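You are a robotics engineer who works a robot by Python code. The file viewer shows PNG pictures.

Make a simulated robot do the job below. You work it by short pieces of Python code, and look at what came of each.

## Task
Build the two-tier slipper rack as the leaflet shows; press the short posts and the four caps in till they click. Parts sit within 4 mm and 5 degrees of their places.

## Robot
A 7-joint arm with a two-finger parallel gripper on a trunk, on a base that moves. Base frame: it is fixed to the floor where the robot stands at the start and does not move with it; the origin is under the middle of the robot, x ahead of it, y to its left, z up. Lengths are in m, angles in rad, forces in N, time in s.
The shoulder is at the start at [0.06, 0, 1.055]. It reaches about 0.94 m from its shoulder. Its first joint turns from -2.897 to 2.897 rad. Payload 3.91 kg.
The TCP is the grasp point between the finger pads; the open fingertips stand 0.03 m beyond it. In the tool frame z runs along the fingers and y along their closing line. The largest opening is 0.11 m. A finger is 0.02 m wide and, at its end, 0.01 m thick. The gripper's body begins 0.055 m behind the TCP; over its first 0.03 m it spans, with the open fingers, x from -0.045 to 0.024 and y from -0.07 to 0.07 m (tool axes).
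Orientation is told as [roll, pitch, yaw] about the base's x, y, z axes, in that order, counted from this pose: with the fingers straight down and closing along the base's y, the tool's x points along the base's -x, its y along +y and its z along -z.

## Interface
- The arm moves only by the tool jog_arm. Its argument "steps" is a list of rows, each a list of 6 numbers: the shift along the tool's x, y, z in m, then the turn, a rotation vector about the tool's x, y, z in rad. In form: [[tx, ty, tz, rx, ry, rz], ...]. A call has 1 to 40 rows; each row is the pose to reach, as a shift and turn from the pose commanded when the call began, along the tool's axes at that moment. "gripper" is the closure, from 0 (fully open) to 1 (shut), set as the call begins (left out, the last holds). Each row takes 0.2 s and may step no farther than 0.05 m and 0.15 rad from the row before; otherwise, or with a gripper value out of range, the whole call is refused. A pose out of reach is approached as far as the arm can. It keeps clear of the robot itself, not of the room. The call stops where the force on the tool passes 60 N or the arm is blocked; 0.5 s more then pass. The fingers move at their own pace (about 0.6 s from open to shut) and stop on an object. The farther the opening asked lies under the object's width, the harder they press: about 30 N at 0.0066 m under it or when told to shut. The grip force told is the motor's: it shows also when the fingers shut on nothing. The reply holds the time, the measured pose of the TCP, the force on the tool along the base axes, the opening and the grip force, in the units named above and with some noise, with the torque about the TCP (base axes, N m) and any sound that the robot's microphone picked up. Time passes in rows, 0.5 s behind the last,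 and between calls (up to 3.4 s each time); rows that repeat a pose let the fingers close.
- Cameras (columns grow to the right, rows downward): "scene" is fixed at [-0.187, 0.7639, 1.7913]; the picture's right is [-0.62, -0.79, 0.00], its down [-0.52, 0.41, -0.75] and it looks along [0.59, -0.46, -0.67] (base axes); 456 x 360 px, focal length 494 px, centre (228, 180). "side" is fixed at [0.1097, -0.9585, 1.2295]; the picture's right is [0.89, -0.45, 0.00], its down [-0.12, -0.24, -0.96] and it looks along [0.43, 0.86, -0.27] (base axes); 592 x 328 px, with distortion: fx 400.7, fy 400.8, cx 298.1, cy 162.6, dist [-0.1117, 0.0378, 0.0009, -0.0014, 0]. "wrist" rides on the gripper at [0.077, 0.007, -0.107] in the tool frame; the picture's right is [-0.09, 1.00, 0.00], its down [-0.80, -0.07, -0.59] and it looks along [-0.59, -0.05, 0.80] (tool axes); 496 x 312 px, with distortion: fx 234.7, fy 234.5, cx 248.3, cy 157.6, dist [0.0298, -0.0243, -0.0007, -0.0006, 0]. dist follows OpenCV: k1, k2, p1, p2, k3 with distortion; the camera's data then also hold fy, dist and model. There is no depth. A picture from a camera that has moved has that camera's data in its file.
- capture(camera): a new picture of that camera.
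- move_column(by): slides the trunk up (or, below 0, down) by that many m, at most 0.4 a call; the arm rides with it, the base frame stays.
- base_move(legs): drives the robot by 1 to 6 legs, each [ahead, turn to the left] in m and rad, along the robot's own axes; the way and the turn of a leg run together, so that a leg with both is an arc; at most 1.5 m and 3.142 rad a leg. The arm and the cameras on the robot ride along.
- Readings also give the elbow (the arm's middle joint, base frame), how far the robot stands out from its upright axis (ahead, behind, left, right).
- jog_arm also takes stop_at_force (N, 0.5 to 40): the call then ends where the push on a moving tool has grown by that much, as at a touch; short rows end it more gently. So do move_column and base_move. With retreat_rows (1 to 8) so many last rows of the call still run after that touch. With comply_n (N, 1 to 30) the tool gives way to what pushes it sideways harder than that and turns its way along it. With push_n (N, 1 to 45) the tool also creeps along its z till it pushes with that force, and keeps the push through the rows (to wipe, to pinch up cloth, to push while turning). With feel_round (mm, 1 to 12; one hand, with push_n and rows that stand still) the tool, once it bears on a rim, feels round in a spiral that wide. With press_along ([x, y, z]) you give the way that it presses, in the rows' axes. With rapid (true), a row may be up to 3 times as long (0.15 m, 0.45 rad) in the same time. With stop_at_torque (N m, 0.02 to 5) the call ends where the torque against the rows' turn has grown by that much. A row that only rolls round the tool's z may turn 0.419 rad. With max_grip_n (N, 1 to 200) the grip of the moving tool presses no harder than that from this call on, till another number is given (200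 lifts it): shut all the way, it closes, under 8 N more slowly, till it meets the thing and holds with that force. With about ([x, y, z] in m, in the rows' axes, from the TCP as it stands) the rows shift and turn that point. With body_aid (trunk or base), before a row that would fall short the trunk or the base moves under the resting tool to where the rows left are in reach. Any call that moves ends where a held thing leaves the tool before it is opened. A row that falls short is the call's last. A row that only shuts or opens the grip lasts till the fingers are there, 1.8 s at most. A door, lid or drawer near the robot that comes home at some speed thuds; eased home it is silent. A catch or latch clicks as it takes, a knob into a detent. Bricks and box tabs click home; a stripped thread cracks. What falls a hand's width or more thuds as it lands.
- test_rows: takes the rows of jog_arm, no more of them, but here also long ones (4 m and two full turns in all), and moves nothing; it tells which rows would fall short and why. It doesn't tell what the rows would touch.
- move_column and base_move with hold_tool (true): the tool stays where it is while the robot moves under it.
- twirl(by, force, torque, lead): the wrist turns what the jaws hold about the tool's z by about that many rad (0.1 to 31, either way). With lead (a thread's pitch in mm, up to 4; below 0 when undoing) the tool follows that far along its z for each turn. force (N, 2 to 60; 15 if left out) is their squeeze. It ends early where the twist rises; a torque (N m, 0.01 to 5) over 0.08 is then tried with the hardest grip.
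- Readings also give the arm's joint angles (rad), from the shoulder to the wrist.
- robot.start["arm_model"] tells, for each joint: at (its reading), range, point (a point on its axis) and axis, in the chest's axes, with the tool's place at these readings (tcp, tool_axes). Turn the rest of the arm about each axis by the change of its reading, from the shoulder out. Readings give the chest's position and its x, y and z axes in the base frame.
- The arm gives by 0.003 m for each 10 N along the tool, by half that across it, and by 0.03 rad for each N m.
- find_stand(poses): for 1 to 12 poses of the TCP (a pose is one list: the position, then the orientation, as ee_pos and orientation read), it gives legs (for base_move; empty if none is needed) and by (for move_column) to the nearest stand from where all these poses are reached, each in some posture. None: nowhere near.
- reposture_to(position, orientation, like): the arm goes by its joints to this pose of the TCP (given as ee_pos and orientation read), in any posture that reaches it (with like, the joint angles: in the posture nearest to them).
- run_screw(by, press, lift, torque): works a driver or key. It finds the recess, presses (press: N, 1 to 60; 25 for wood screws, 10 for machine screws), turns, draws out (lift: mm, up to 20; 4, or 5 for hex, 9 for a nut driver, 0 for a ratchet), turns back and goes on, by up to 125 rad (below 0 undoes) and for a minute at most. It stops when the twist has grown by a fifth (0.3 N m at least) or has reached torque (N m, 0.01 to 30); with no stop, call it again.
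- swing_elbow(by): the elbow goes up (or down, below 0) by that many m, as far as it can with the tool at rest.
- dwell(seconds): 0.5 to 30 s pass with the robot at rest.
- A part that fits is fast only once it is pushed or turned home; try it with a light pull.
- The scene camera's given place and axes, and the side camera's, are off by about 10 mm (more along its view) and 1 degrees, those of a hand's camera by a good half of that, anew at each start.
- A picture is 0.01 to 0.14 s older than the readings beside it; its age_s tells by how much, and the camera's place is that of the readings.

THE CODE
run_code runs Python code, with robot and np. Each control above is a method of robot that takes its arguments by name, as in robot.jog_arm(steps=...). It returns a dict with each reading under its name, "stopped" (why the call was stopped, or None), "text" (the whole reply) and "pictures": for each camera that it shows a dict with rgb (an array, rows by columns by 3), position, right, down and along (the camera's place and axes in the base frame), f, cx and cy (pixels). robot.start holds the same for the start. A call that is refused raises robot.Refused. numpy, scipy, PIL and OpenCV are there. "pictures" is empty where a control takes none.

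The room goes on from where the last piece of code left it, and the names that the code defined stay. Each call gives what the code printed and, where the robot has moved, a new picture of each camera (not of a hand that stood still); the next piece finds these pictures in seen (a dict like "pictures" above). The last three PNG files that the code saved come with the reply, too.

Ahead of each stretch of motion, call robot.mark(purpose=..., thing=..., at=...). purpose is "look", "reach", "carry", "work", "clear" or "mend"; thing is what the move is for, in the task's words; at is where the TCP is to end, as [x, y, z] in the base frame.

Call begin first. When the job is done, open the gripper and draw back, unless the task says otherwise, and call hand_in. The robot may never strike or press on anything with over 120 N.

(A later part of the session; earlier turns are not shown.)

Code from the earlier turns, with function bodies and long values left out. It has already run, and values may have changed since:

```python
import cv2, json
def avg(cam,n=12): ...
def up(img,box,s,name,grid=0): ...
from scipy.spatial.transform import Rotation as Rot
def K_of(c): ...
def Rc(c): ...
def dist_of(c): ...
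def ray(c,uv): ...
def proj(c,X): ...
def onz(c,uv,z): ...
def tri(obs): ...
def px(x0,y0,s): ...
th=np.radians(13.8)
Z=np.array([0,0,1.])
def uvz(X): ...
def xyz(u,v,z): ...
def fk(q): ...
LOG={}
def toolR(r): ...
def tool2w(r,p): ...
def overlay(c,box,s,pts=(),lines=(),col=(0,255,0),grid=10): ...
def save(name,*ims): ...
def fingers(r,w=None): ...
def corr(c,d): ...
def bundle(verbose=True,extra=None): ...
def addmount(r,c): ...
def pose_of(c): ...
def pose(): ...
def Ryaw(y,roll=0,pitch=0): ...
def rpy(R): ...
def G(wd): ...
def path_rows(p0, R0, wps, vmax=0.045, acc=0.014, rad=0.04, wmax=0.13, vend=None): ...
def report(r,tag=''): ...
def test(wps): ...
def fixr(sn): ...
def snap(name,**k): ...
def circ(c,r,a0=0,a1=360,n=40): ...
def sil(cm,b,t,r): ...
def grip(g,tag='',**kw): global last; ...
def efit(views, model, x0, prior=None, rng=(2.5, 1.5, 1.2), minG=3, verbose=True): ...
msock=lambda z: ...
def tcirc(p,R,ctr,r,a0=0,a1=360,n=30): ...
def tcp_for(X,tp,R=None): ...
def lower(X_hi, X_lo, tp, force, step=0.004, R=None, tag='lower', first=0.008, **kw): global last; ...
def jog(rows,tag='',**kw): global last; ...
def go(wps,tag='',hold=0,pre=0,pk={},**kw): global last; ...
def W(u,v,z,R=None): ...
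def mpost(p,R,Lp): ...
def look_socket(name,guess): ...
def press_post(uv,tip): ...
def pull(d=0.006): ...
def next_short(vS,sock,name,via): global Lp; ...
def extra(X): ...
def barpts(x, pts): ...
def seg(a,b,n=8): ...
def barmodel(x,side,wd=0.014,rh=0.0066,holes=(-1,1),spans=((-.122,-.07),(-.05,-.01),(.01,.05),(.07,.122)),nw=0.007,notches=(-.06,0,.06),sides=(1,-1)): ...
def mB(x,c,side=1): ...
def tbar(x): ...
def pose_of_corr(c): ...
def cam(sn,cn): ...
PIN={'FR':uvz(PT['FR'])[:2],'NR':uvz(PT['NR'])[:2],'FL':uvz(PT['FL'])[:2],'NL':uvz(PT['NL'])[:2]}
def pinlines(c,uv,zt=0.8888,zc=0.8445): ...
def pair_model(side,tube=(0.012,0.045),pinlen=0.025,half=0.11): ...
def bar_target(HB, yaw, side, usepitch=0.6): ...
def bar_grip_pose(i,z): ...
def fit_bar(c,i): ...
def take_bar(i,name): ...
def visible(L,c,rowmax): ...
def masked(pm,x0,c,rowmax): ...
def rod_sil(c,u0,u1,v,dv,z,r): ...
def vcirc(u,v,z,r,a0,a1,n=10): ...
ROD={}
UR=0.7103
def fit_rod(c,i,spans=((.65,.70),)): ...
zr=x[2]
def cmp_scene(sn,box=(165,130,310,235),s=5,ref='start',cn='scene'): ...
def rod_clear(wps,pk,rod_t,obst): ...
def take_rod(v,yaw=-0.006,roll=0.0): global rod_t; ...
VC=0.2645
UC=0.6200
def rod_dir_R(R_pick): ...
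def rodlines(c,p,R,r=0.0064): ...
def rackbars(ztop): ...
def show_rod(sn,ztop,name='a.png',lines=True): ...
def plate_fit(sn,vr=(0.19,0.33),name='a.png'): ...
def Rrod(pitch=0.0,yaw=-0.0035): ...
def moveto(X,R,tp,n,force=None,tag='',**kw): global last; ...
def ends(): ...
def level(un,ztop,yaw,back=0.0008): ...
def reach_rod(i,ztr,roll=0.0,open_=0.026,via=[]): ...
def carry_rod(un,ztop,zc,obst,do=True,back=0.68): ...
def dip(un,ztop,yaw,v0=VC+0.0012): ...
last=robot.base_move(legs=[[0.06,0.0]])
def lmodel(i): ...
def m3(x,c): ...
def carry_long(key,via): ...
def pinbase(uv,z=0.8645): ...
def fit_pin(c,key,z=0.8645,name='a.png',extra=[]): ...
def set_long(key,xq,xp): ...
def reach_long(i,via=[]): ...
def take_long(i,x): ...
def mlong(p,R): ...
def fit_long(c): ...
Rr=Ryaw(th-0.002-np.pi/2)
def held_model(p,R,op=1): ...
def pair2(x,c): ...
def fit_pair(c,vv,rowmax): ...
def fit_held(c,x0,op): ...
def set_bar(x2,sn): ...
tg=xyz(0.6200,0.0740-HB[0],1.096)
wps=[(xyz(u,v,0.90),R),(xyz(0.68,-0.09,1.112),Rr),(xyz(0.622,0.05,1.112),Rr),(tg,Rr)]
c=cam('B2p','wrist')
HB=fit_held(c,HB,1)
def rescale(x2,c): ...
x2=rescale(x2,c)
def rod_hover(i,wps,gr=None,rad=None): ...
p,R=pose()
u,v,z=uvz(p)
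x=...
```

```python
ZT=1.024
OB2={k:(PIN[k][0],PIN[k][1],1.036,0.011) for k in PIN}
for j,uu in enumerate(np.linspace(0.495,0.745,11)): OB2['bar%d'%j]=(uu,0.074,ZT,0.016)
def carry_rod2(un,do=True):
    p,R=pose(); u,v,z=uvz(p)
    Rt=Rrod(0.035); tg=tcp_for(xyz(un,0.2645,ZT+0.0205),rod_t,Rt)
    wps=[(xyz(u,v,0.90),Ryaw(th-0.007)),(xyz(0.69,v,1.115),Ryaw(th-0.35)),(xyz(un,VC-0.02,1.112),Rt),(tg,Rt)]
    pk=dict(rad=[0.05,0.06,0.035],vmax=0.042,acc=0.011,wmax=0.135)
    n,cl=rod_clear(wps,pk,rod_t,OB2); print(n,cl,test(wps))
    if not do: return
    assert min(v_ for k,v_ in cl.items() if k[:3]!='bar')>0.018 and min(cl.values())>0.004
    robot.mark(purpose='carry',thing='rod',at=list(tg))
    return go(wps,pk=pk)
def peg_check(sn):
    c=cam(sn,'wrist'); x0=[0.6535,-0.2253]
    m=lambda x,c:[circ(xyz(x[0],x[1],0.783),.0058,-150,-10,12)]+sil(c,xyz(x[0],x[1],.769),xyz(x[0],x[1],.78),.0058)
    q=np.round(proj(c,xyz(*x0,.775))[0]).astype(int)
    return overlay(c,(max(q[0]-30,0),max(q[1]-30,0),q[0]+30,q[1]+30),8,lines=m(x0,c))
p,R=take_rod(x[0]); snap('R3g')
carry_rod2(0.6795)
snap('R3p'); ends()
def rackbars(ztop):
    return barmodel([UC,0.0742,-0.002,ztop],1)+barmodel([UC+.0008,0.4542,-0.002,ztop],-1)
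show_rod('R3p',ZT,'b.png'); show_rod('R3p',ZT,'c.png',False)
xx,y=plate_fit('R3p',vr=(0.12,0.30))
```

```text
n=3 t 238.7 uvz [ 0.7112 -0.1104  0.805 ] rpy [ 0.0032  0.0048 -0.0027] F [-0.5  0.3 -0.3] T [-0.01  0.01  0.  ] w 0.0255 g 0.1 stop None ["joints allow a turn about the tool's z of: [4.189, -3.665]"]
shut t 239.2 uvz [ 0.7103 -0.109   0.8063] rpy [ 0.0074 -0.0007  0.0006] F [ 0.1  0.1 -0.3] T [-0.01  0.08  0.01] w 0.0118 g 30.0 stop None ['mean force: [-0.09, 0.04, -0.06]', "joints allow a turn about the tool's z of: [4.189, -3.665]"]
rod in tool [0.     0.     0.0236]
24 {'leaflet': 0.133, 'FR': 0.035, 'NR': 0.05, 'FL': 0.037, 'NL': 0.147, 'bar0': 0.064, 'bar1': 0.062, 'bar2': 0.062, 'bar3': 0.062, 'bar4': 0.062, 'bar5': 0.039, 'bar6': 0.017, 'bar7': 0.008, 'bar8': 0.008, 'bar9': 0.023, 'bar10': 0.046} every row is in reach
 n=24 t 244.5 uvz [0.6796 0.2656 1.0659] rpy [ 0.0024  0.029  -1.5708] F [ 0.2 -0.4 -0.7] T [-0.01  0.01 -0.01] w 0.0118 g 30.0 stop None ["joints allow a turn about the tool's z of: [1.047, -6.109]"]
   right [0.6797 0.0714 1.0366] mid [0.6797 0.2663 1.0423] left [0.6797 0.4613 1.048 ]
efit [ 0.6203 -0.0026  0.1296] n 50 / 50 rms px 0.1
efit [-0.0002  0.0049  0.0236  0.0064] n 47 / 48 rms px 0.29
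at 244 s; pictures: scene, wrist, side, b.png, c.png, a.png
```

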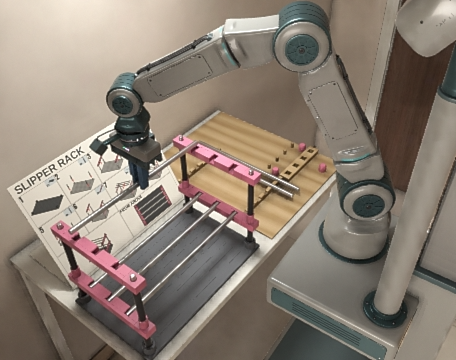

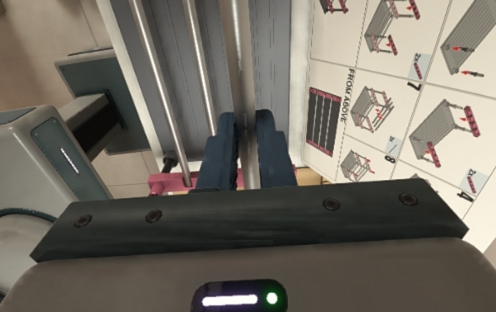

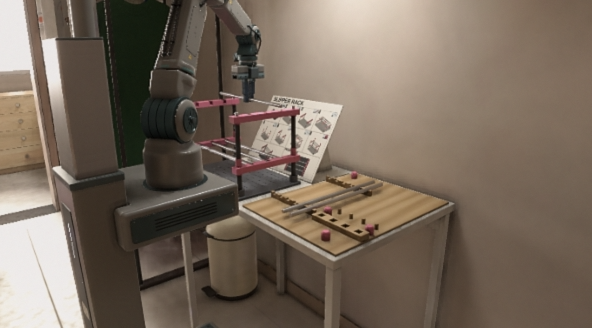

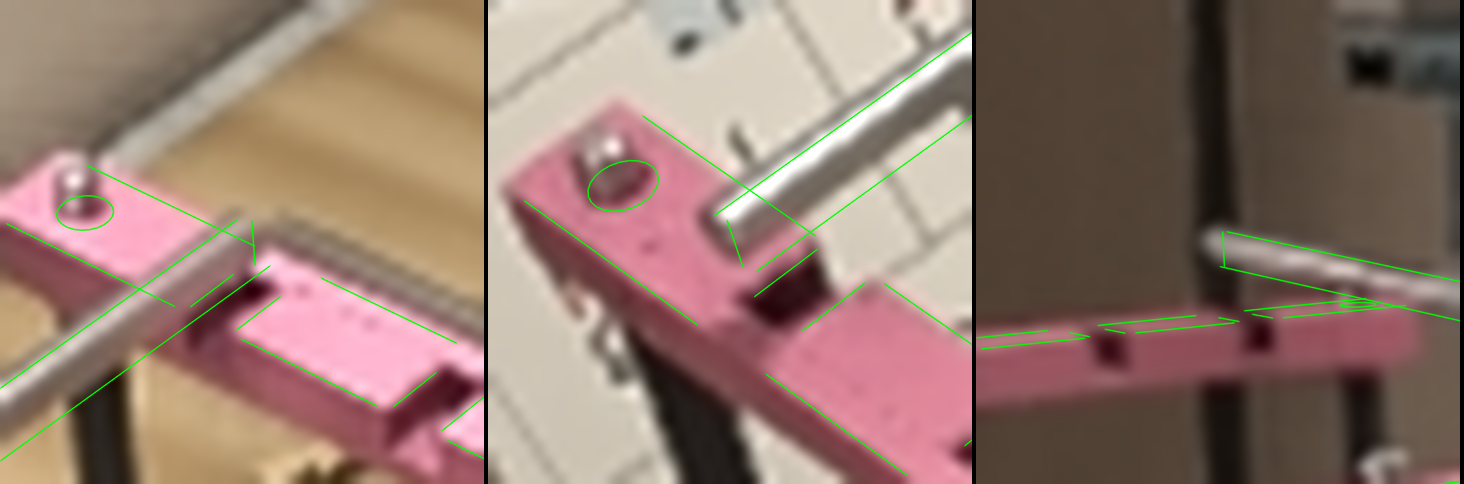

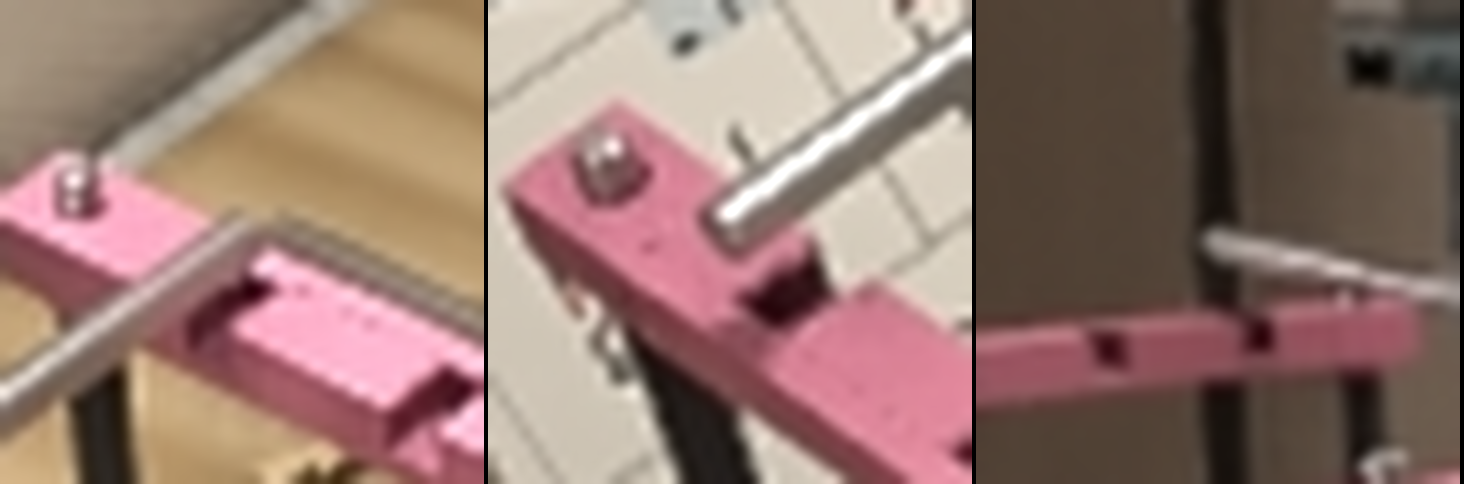

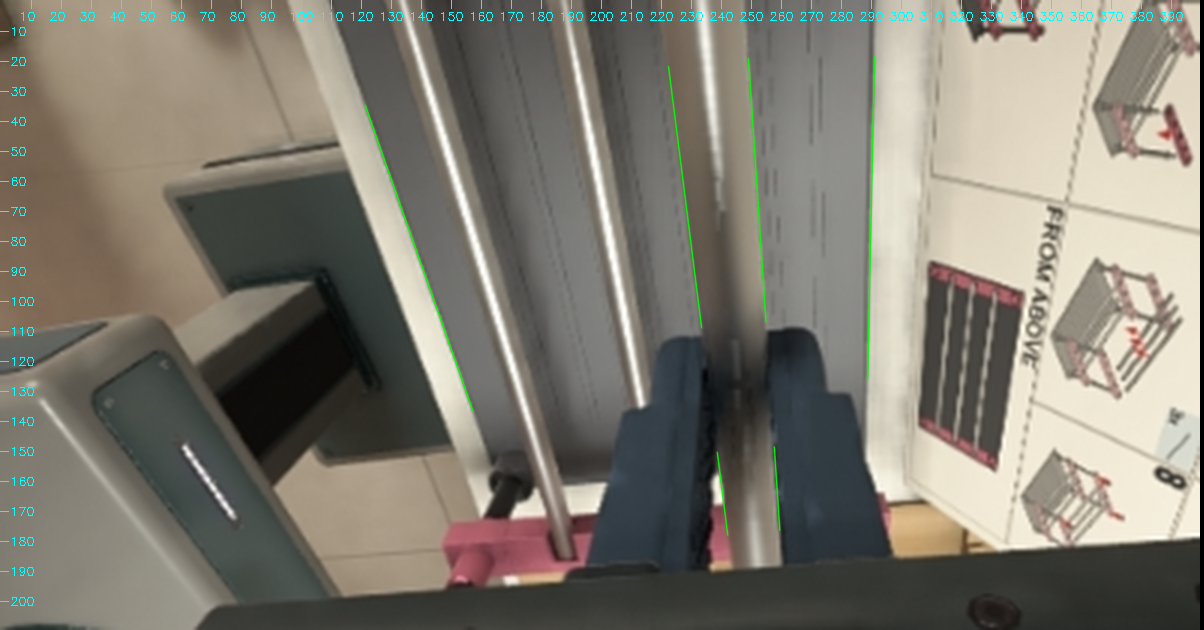

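```python
VM=0.2632
def set_rod2(un,yaw,sn):
    global last
    robot.mark(purpose='carry',thing='rod',at=list(tcp_for(xyz(un,VM,ZT-0.0075),rod_t,Rrod(0,yaw))))
    p0,Rn=pose()
    keys=[(VM+.003,ZT+.015,.035,1),(VM+.003,ZT+.0035,.035,3),(VM-.0015,ZT+.003,.035,2),(VM-.0015,ZT-.0045,.012,3),(VM,ZT-.008,0.0,2)]
    rows=[];prev=np.zeros(6)
    for v_,z_,pt,n in keys:
        R=Rrod(pt,yaw); r=np.r_[Rn.T@(tcp_for(xyz(un,v_,z_),rod_t,R)-p0),Rot.from_matrix(Rn.T@R).as_rotvec()]
        rows+=[list(map(float,prev+(r-prev)*(i+1)/n)) for i in range(n)]; prev=r
    last=robot.jog_arm(steps=rows,stop_at_force=2.5); report(last,'set'); e=ends()
    snap(sn); show_rod(sn,ZT,'b.png',False); return e
e=set_rod2(0.6800,-0.001,'R3l')
```

```text
set t 247.2 uvz [0.6799 0.2617 1.0397] rpy [-0.0024  0.0019 -1.5746] F [-0.9 -0.3 -1.1] T [-0.01  0.01  0.  ] w 0.0118 g 30.2 stop None ["joints allow a turn about the tool's z of: [1.745, -6.109]"]
   right [0.6791 0.0668 1.0157] mid [0.6798 0.2618 1.0161] left [0.6806 0.4568 1.0164]
at 247 s; pictures: scene, wrist, side, b.png
```

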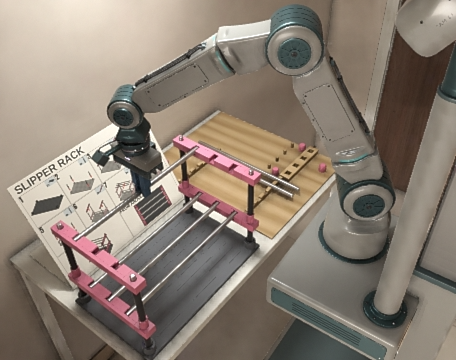

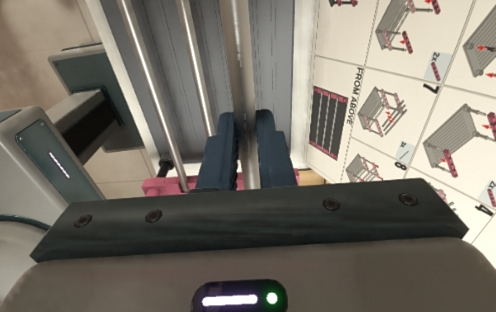

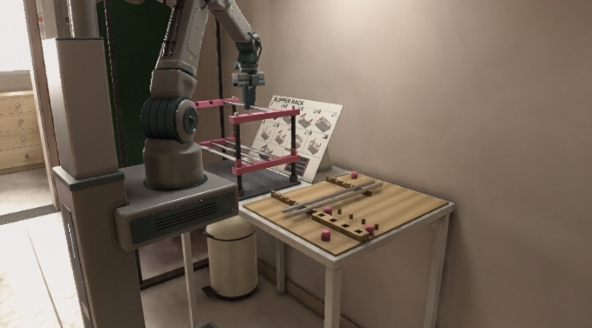

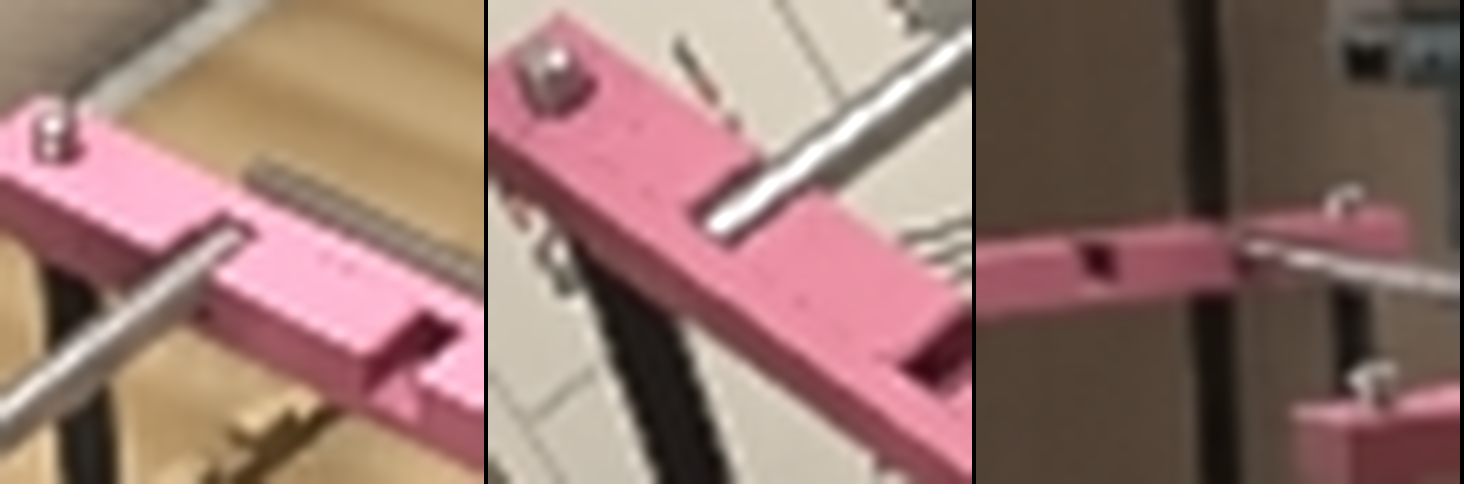

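```python
def shift(a_,b_,cn,X,hw=9):
    x,y=np.round(proj(cam(a_,cn),X)[0]).astype(int)
    f=lambda sn:(lambda im:(im[...,0]-im[...,1])/(im.sum(-1)+30))(LOG[sn][cn]['rgb'][y-hw:y+hw,x-hw:x+hw].astype(np.float32))
    try:
        _,Wm=cv2.findTransformECC(f(a_),f(b_),np.eye(2,3,dtype=np.float32),cv2.MOTION_TRANSLATION,(3,100,1e-6),None,1)
        return np.round(Wm[:,2],2)
    except Exception as ex: return None
def frames(sn,ref='R3h'):
    print('bar shifts px',{k:shift(ref,sn,'scene',xyz(*PIN[k],ZT-0.005)) for k in PIN})
frames('R3p'); frames('R3l')
def release_to_rod(i):
    p,R=pose(); u,v,z=uvz(p)
    robot.mark(purpose='clear',thing='rod',at=list(p+0.05*Z))
    grip(G(0.026),'open'); snap('Rrel%d'%i)
    return rod_hover(i,[(xyz(u,v,1.105),R),(xyz(0.69,-0.07,1.10),Ryaw(th-0.35))],rad=[0.03,0.06,0.05])
x=release_to_rod(4); frames('R4h')
save('b.png',overlay(cam('R4h','scene'),(40,125,270,300),6))
```

```text
bar shifts px {'FR': array([-0.48, -0.68], dtype=float32), 'NR': array([-0.  ,  0.02], dtype=float32), 'FL': array([-0.04, -0.01], dtype=float32), 'NL': array([-0.04, -0.06], dtype=float32)}
bar shifts px {'FR': array([0.05, 0.05], dtype=float32), 'NR': array([0.01, 0.01], dtype=float32), 'FL': array([-0.05,  0.11], dtype=float32), 'NL': array([-0.08, -0.05], dtype=float32)}
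open t 247.7 uvz [0.6799 0.262  1.0394] rpy [-0.002   0.002  -1.5748] F [-0.   0.4  0.3] T [ 0.    0.   -0.02] w 0.0256 g 0.1 stop None ['mean force: [-0.11, 0.16, 0.26]', "joints allow a turn about the tool's z of: [1.745, -6.109]"]
 n=22 t 252.5 uvz [ 0.7105 -0.1436  0.831 ] rpy [-0.0015  0.     -0.0074] F [-0.7 -1.   0.2] T [-0.02 -0.   -0.03] w 0.0256 g 0.1 stop None ["joints allow a turn about the tool's z of: [4.189, -3.665]"]
efit [-0.1426 -0.0044  0.0065] n 23 / 24 rms px 0.12
bar shifts px {'FR': array([0.02, 0.05], dtype=float32), 'NR': array([0.01, 0.08], dtype=float32), 'FL': array([-0.07,  0.04], dtype=float32), 'NL': array([-0.05,  0.01], dtype=float32)}
at 253 s; pictures: scene, wrist, side, a.png, b.png
```

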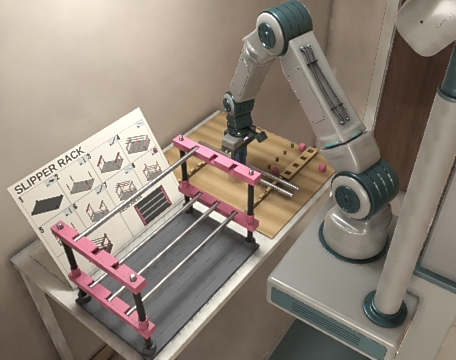

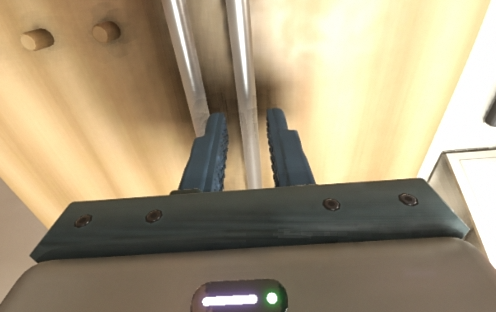

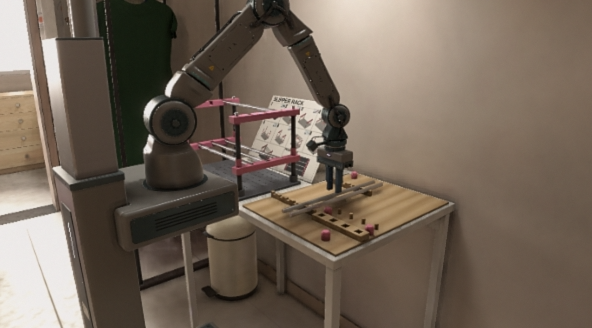

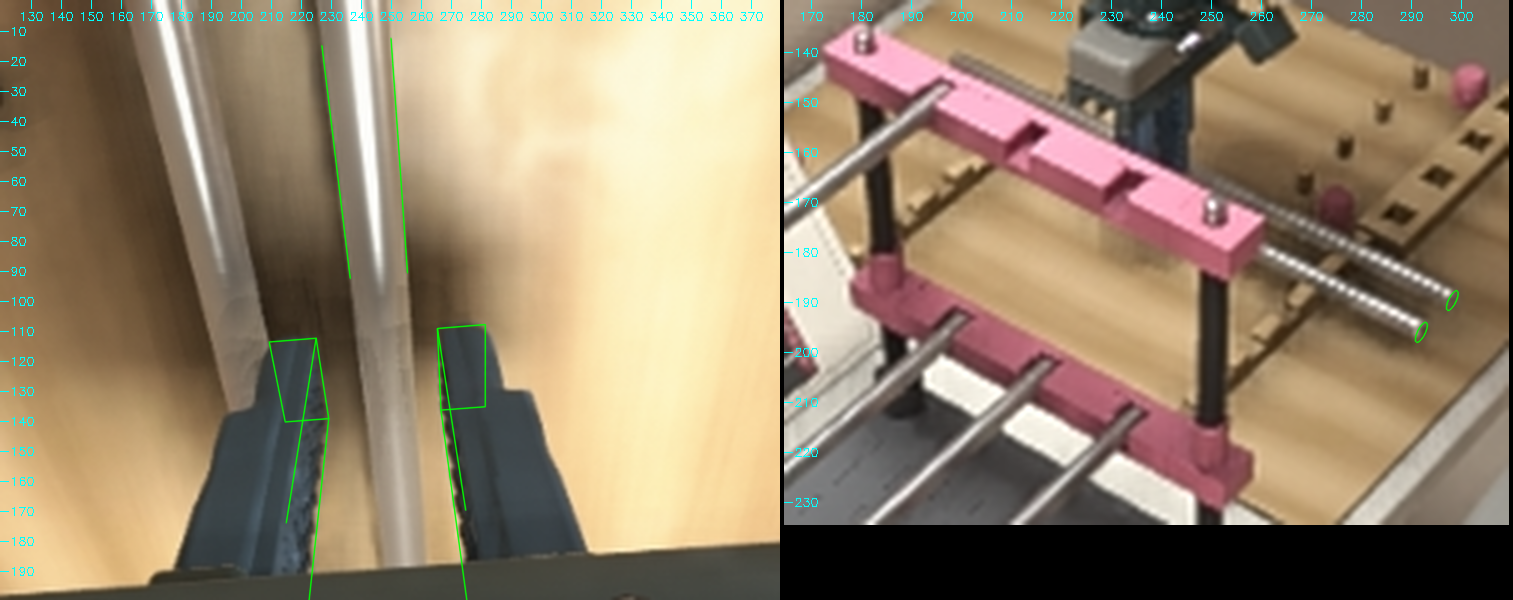

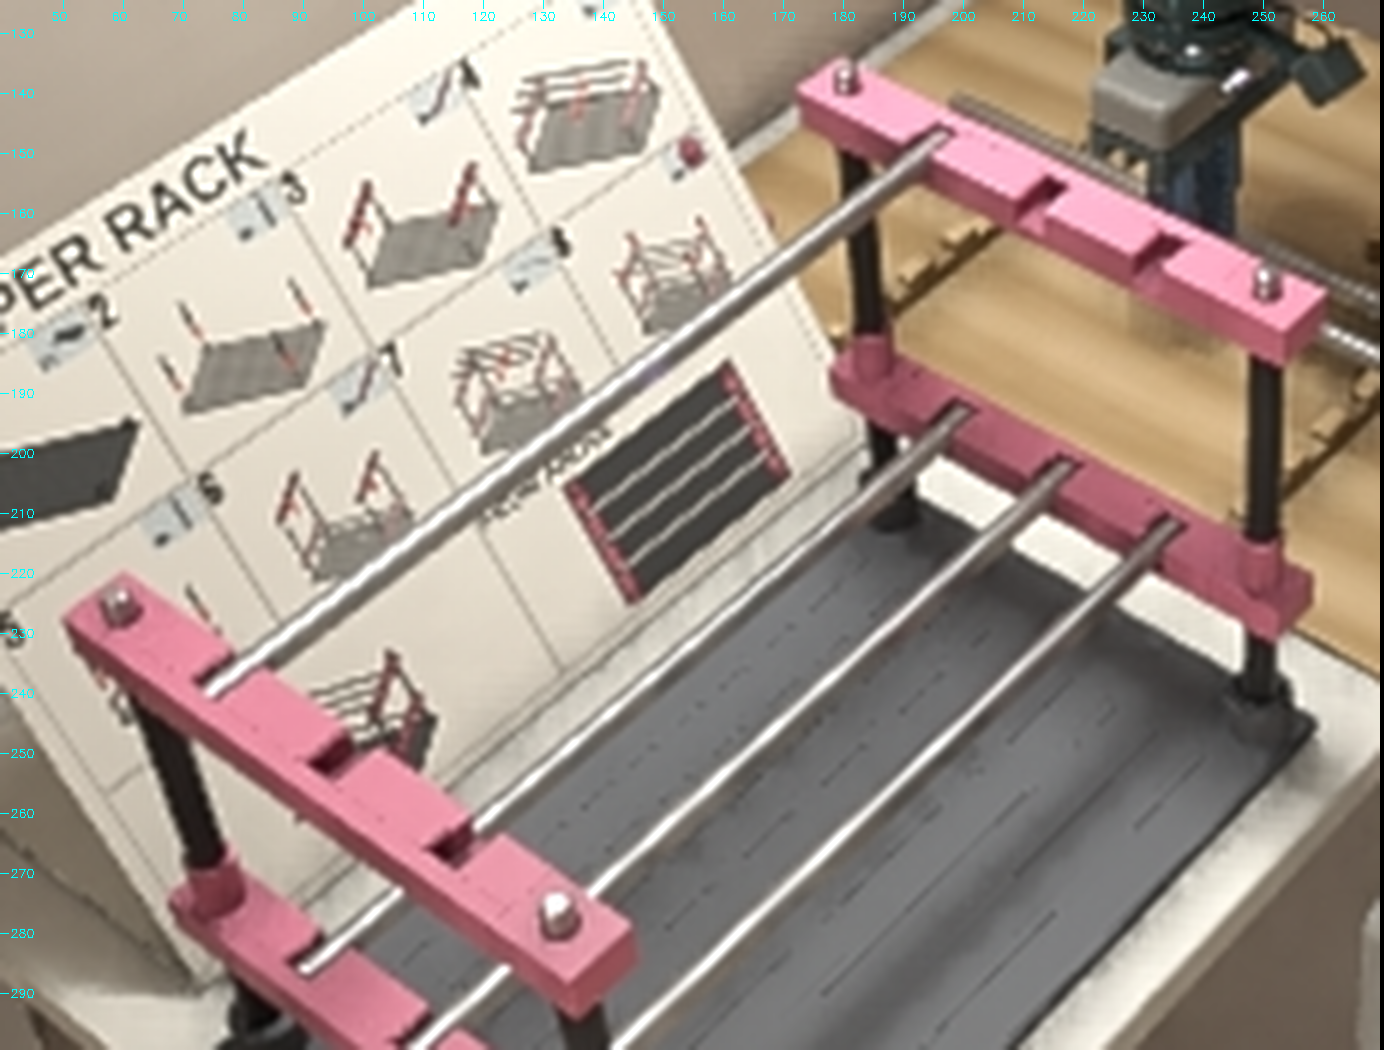

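```python
p,R=take_rod(x[0]); snap('R4g')
carry_rod2(0.6200)
snap('R4p'); ends()
show_rod('R4p',ZT,'b.png')
xx,y=plate_fit('R4p',vr=(0.12,0.30))
```

```text
n=3 t 253.6 uvz [ 0.7099 -0.1432  0.8045] rpy [-0.0003 -0.0014 -0.0073] F [-0.1 -0.1 -0.1] T [-0.02  0.01  0.02] w 0.0256 g 0.1 stop None ["joints allow a turn about the tool's z of: [4.189, -3.665]"]
shut t 254.1 uvz [ 0.71   -0.1432  0.8045] rpy [-0.0003 -0.0014 -0.0075] F [0.3 0.1 0.1] T [-0.01  0.   -0.01] w 0.0119 g 29.8 stop None ['mean force: [0.13, -0.16, 0.49]', "joints allow a turn about the tool's z of: [4.189, -3.665]"]
rod in tool [-0.0003  0.      0.0218]
25 {'leaflet': 0.168, 'FR': 0.069, 'NR': 0.052, 'FL': 0.095, 'NL': 0.093, 'bar0': 0.065, 'bar1': 0.064, 'bar2': 0.054, 'bar3': 0.03, 'bar4': 0.01, 'bar5': 0.008, 'bar6': 0.011, 'bar7': 0.031, 'bar8': 0.055, 'bar9': 0.07, 'bar10': 0.083} every row is in reach
 n=25 t 259.7 uvz [0.6174 0.2659 1.0666] rpy [ 0.0038  0.036  -1.575 ] F [ 0.4 -1.  -0.1] T [-0.04  0.01  0.02] w 0.0119 g 30.0 stop None ["joints allow a turn about the tool's z of: [0.873, -6.283]"]
   right [0.6167 0.0716 1.0377] mid [0.6175 0.2664 1.0448] left [0.6183 0.4613 1.0518]
efit [ 0.6188 -0.0087  0.1297] n 47 / 50 rms px 0.39
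efit [-0.0002  0.0028  0.0218  0.0063] n 45 / 48 rms px 0.35
at 260 s; pictures: scene, wrist, side, b.png, a.png
```

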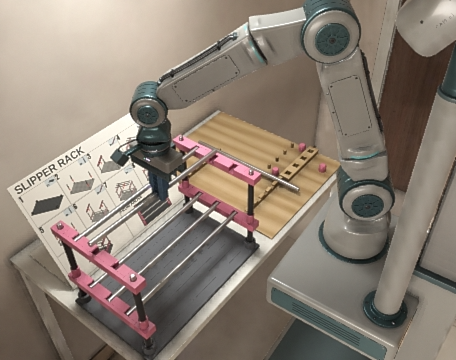

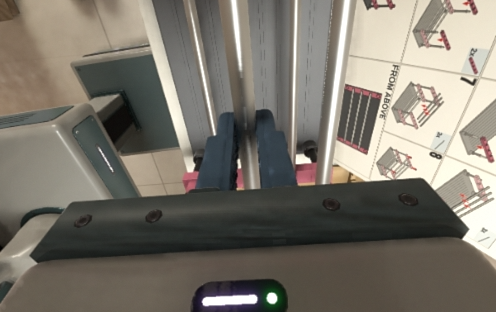

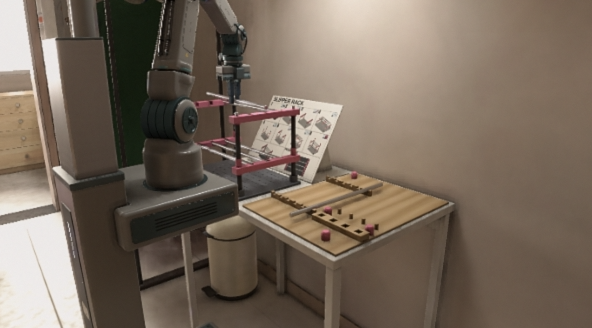

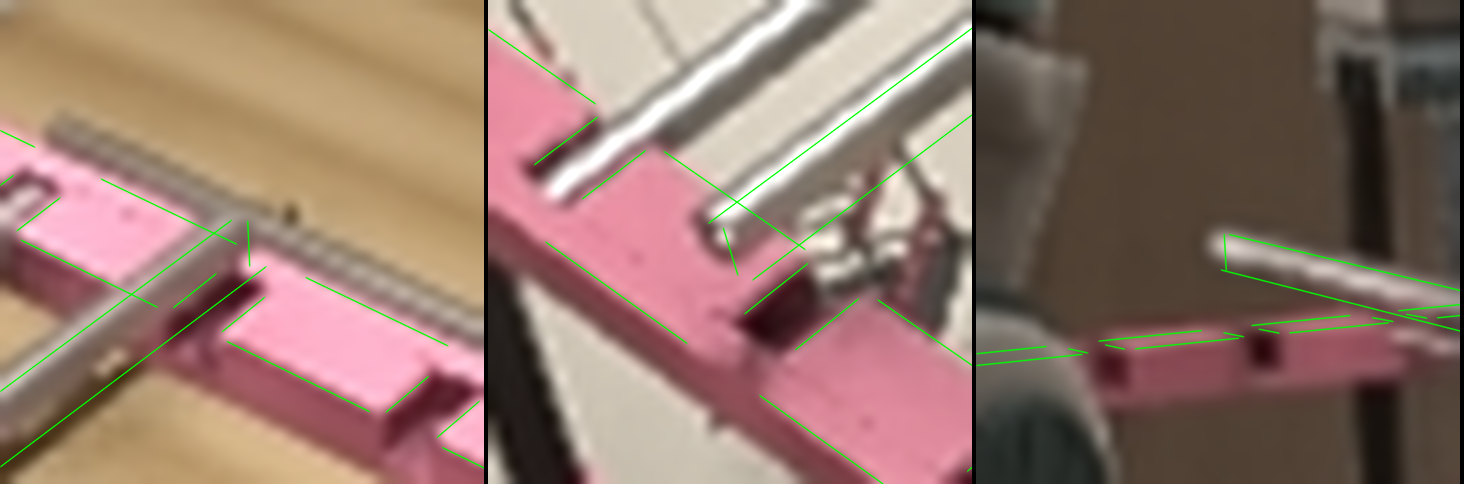

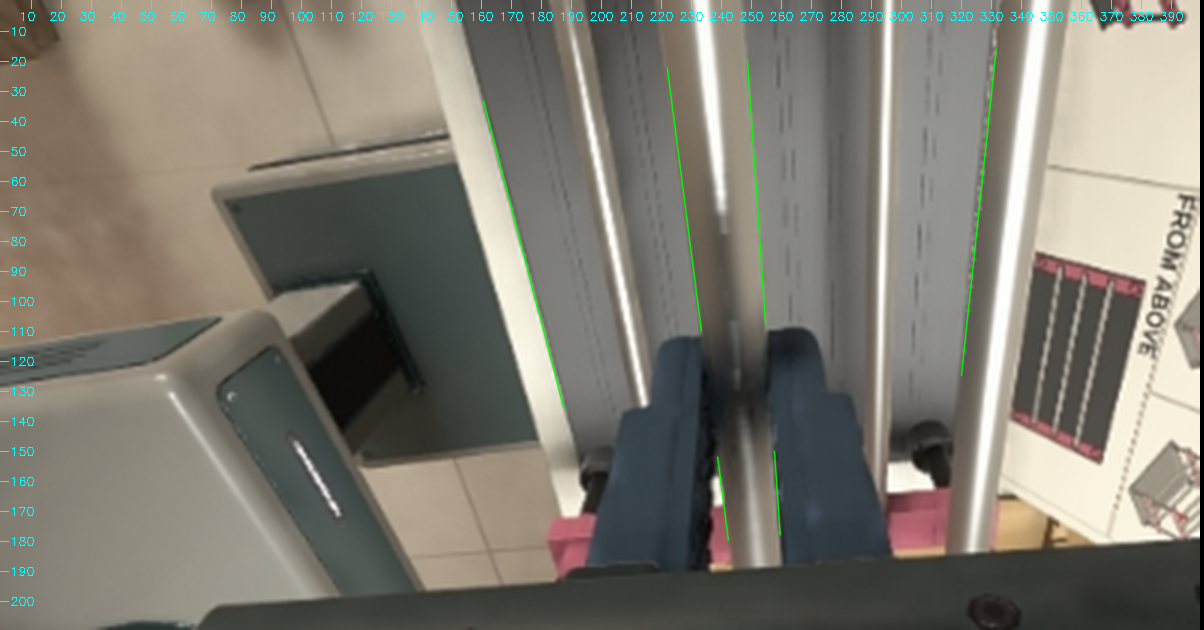

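```python
def neighbour(sn,u0):
    c=cam(sn,'wrist')
    m=lambda x,c:sil(c,xyz(x[0]-x[1]*(0.325-VC),0.325,ZT-0.0075),xyz(x[0]-x[1]*(0.225-VC),0.225,ZT-0.0075),x[2])
    x=efit([c],m,[u0,-0.002,0.0064],[.005,.02,.0003],rng=(4,2,1.2))
    save('a.png',overlay(c,(200,0,400,200),4,lines=m(x,c))); return x
xn=neighbour('R4p',0.6795)
assert abs(xn[0]-0.6795)<0.003 and abs(xn[1])<0.012
e=set_rod2(xn[0]-0.06,(xn[1]-0.002)/2+0.002,'R4l'); frames('R4l')
```

```text
efit [ 0.6785 -0.0047  0.0064] n 24 / 24 rms px 0.5
set t 262.3 uvz [0.6201 0.2617 1.0385] rpy [-0.0016  0.0009 -1.5696] F [ 0.  -0.7 -1.8] T [ 0.02 -0.   -0.04] w 0.0119 g 30.0 stop None ["joints allow a turn about the tool's z of: [0.873, -6.283]"]
   right [0.6203 0.0664 1.0166] mid [0.6201 0.2614 1.0167] left [0.6199 0.4564 1.0169]
bar shifts px {'FR': array([-0.04, -0.05], dtype=float32), 'NR': array([-0.2 , -0.44], dtype=float32), 'FL': array([-0.09,  0.05], dtype=float32), 'NL': array([-0.06, -0.09], dtype=float32)}
at 262 s; pictures: scene, wrist, side, a.png, b.png
```

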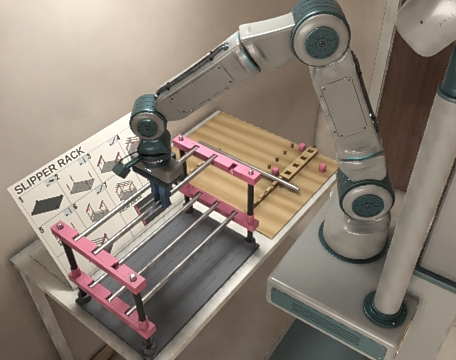

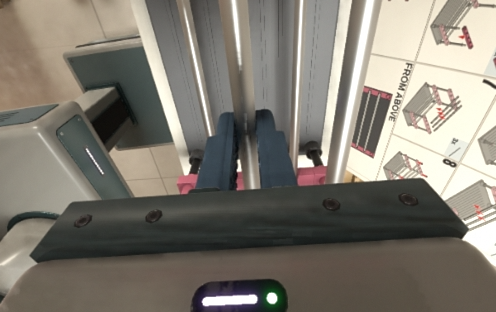

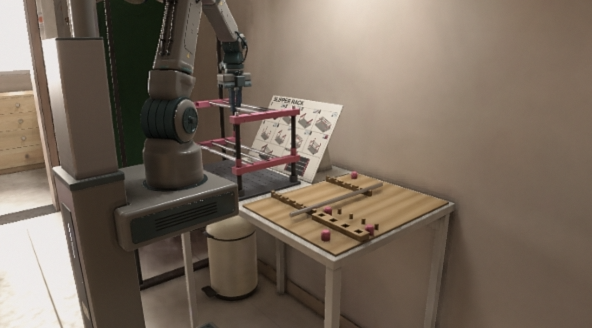

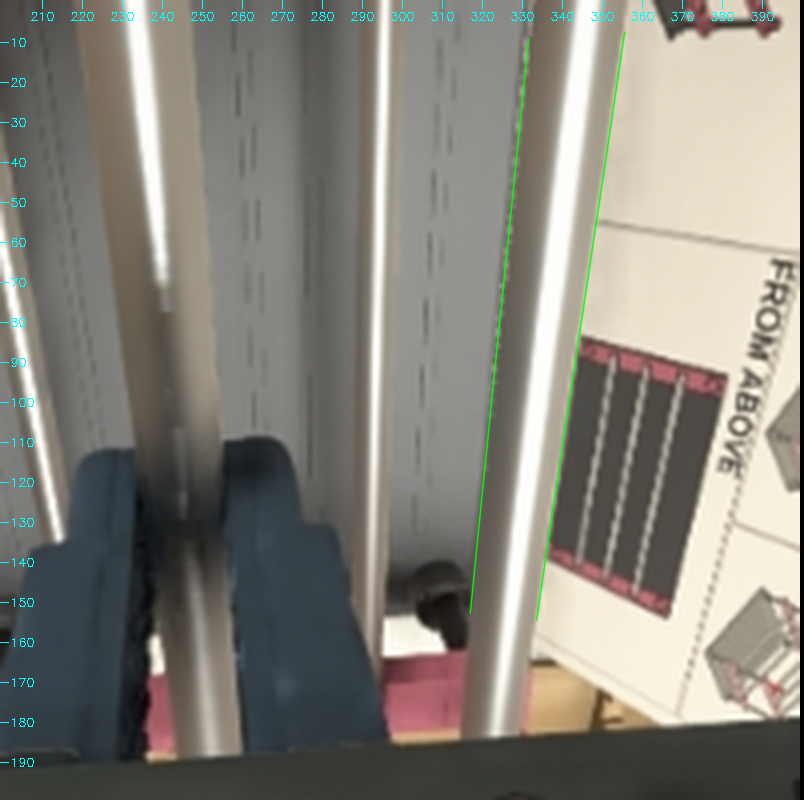

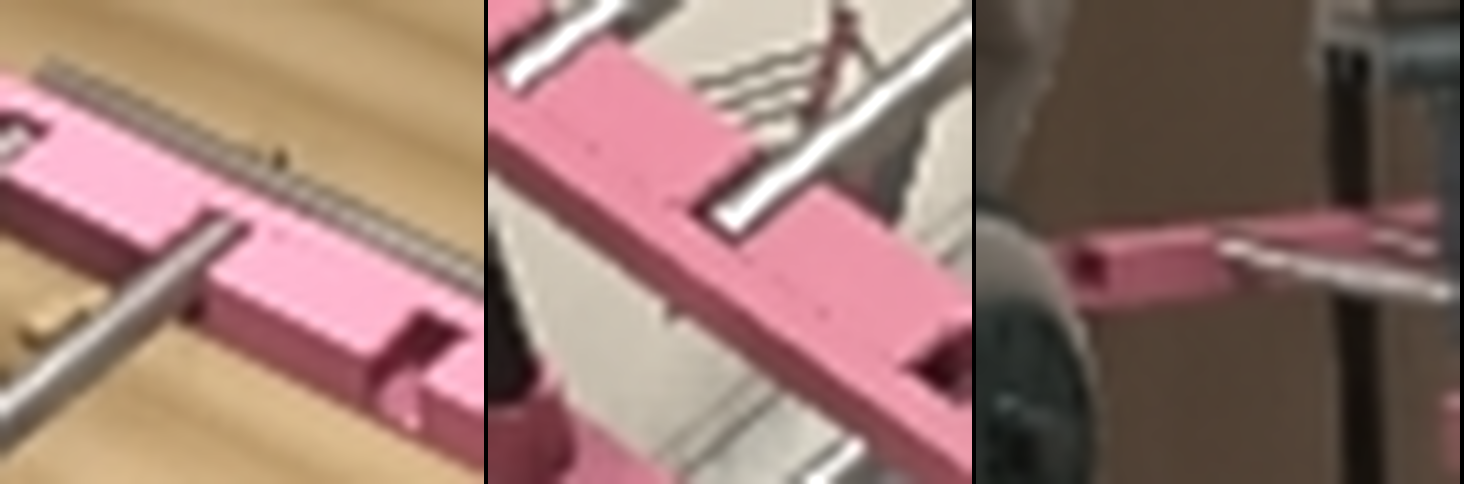

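```python
x=release_to_rod(5); frames('R5h')
save('b.png',overlay(cam('R5h','scene'),(40,125,270,300),6))
```

```text
open t 263.0 uvz [0.6189 0.2613 1.0382] rpy [-0.0025 -0.0011 -1.5687] F [0.3 0.5 0.9] T [-0.02 -0.05 -0.02] w 0.0258 g 0.1 stop None ['mean force: [0.13, 0.14, -0.43]', "joints allow a turn about the tool's z of: [0.873, -6.283]"]
 n=23 t 268.1 uvz [ 0.7105 -0.18    0.8307] rpy [ 0.0005 -0.0001 -0.0054] F [-0.1  0.3  0.3] T [-0.04  0.02  0.  ] w 0.0258 g 0.1 stop None ["joints allow a turn about the tool's z of: [4.363, -3.491]"]
efit [-0.1778 -0.0039  0.0065] n 23 / 24 rms px 0.12
bar shifts px {'FR': array([-0.06,  0.02], dtype=float32), 'NR': array([ 0.18, -0.32], dtype=float32), 'FL': array([-0.04,  0.05], dtype=float32), 'NL': array([-0.05,  0.02], dtype=float32)}
at 268 s; pictures: scene, wrist, side, a.png, b.png
```

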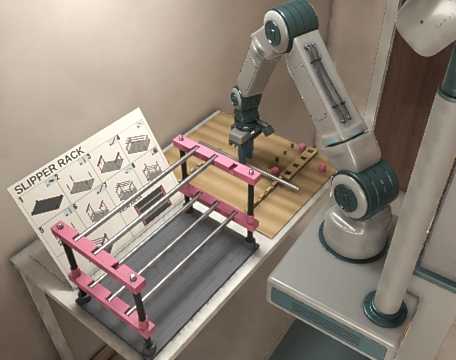

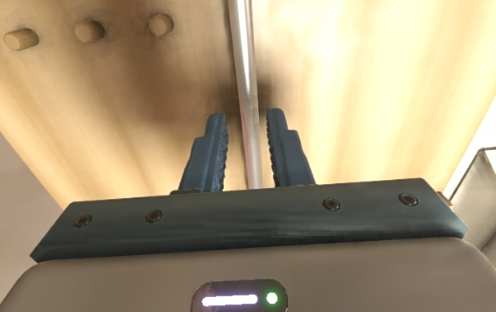

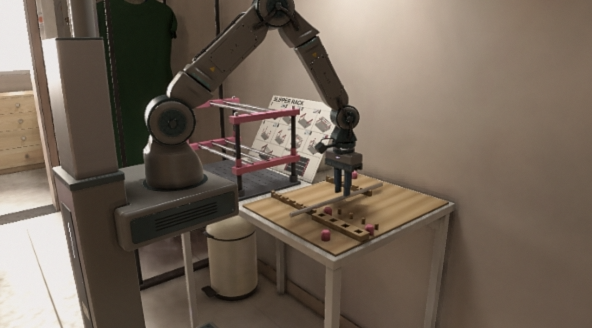

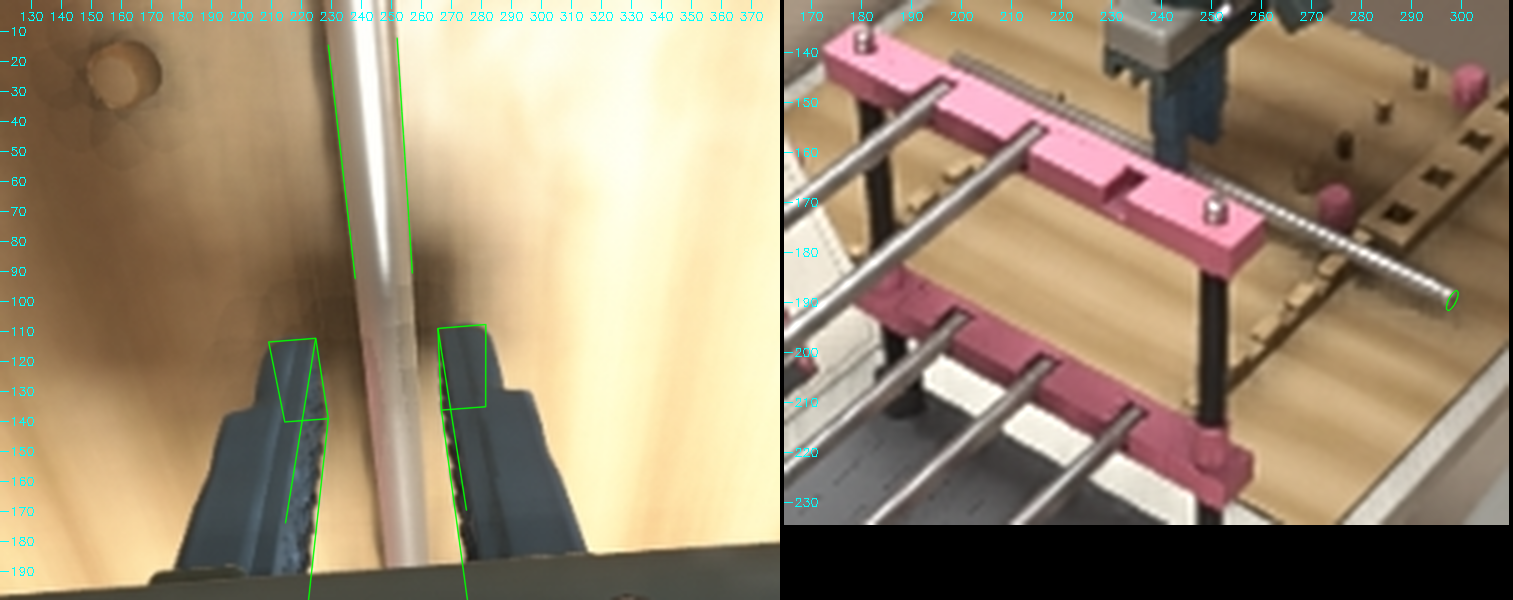

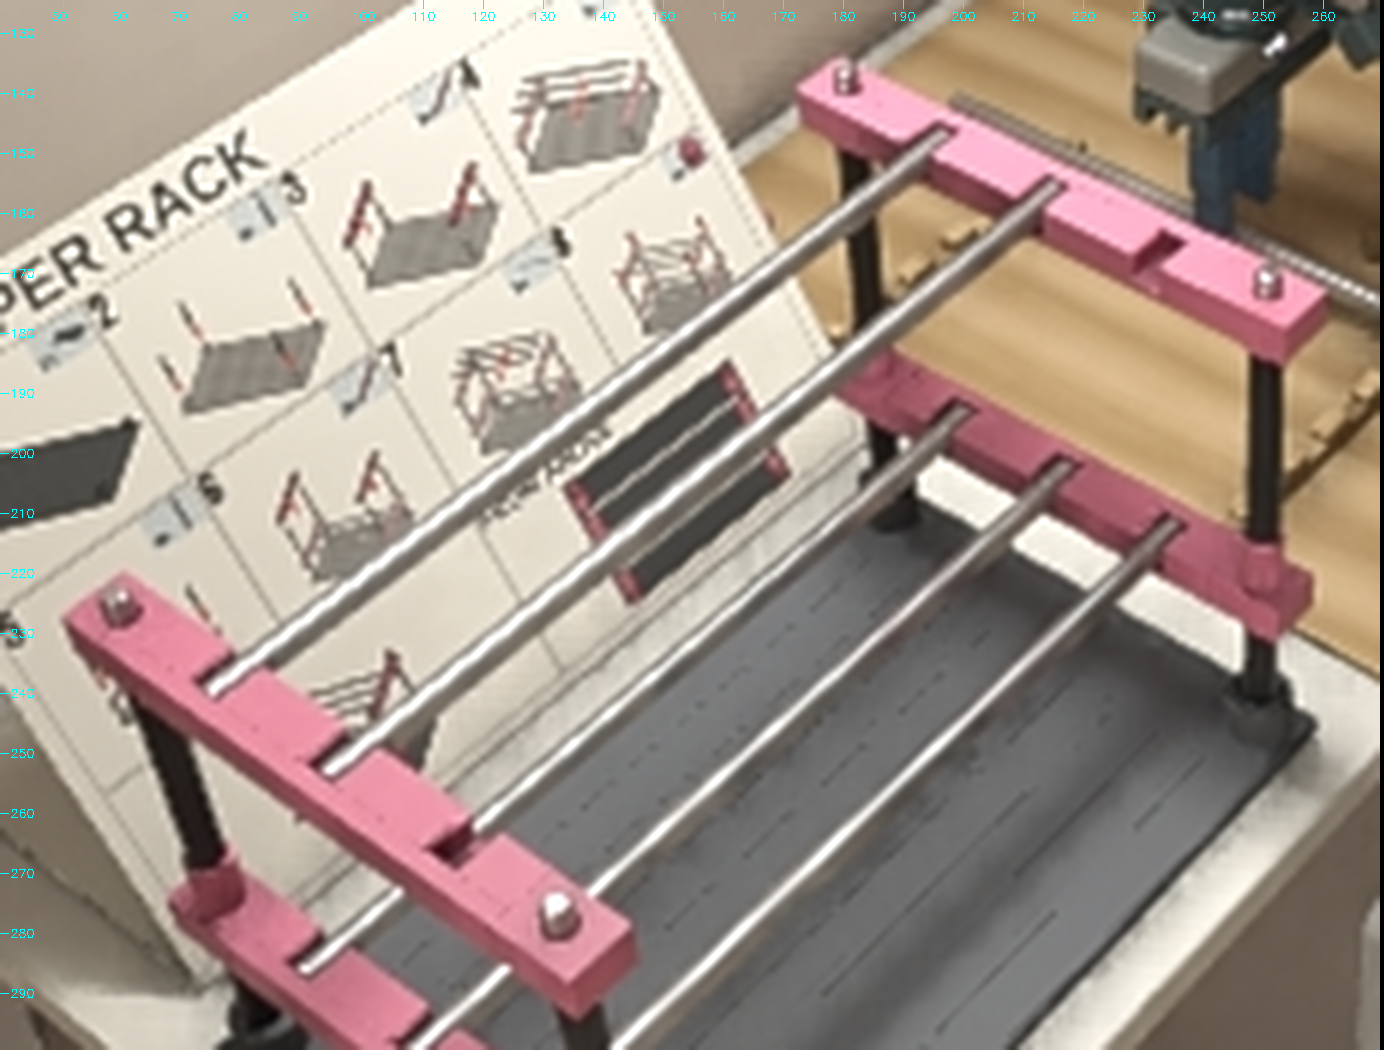

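```python
p,R=take_rod(x[0]); snap('R5g')
carry_rod2(0.5600)
snap('R5p'); ends()
show_rod('R5p',ZT,'b.png')
xn=neighbour('R5p',0.6195)
```

```text
n=3 t 269.0 uvz [ 0.7119 -0.1764  0.8052] rpy [ 0.002  -0.0008 -0.0042] F [-0.7  0.2 -0.9] T [-0.02 -0.   -0.02] w 0.0258 g 0.1 stop None ["joints allow a turn about the tool's z of: [4.363, -3.491]"]
shut t 269.8 uvz [ 0.7118 -0.1764  0.8055] rpy [ 0.0023 -0.0014 -0.0043] F [-0.7  0.4  0.1] T [-0.03  0.06 -0.02] w 0.0113 g 29.8 stop None ['mean force: [-0.13, -0.06, -0.18]', "joints allow a turn about the tool's z of: [4.363, -3.491]"]
rod in tool [0.0016 0.     0.0228]
26 {'leaflet': 0.201, 'FR': 0.101, 'NR': 0.031, 'FL': 0.155, 'NL': 0.035, 'bar0': 0.044, 'bar1': 0.021, 'bar2': 0.008, 'bar3': 0.008, 'bar4': 0.018, 'bar5': 0.041, 'bar6': 0.059, 'bar7': 0.067, 'bar8': 0.08, 'bar9': 0.096, 'bar10': 0.114} every row is in reach
 n=26 t 275.4 uvz [0.5606 0.2632 1.0654] rpy [-0.0015  0.0313 -1.5731] F [ 0.2  0.1 -0.6] T [ 0.03 -0.01 -0.01] w 0.0113 g 30.3 stop None ["joints allow a turn about the tool's z of: [0.698, -5.411]"]
   right [0.5601 0.0705 1.0366] mid [0.5605 0.2655 1.0427] left [0.561  0.4604 1.0488]
efit [ 0.6195 -0.0017  0.0065] n 23 / 24 rms px 0.22
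at 275 s; pictures: scene, wrist, side, b.png, a.png
```

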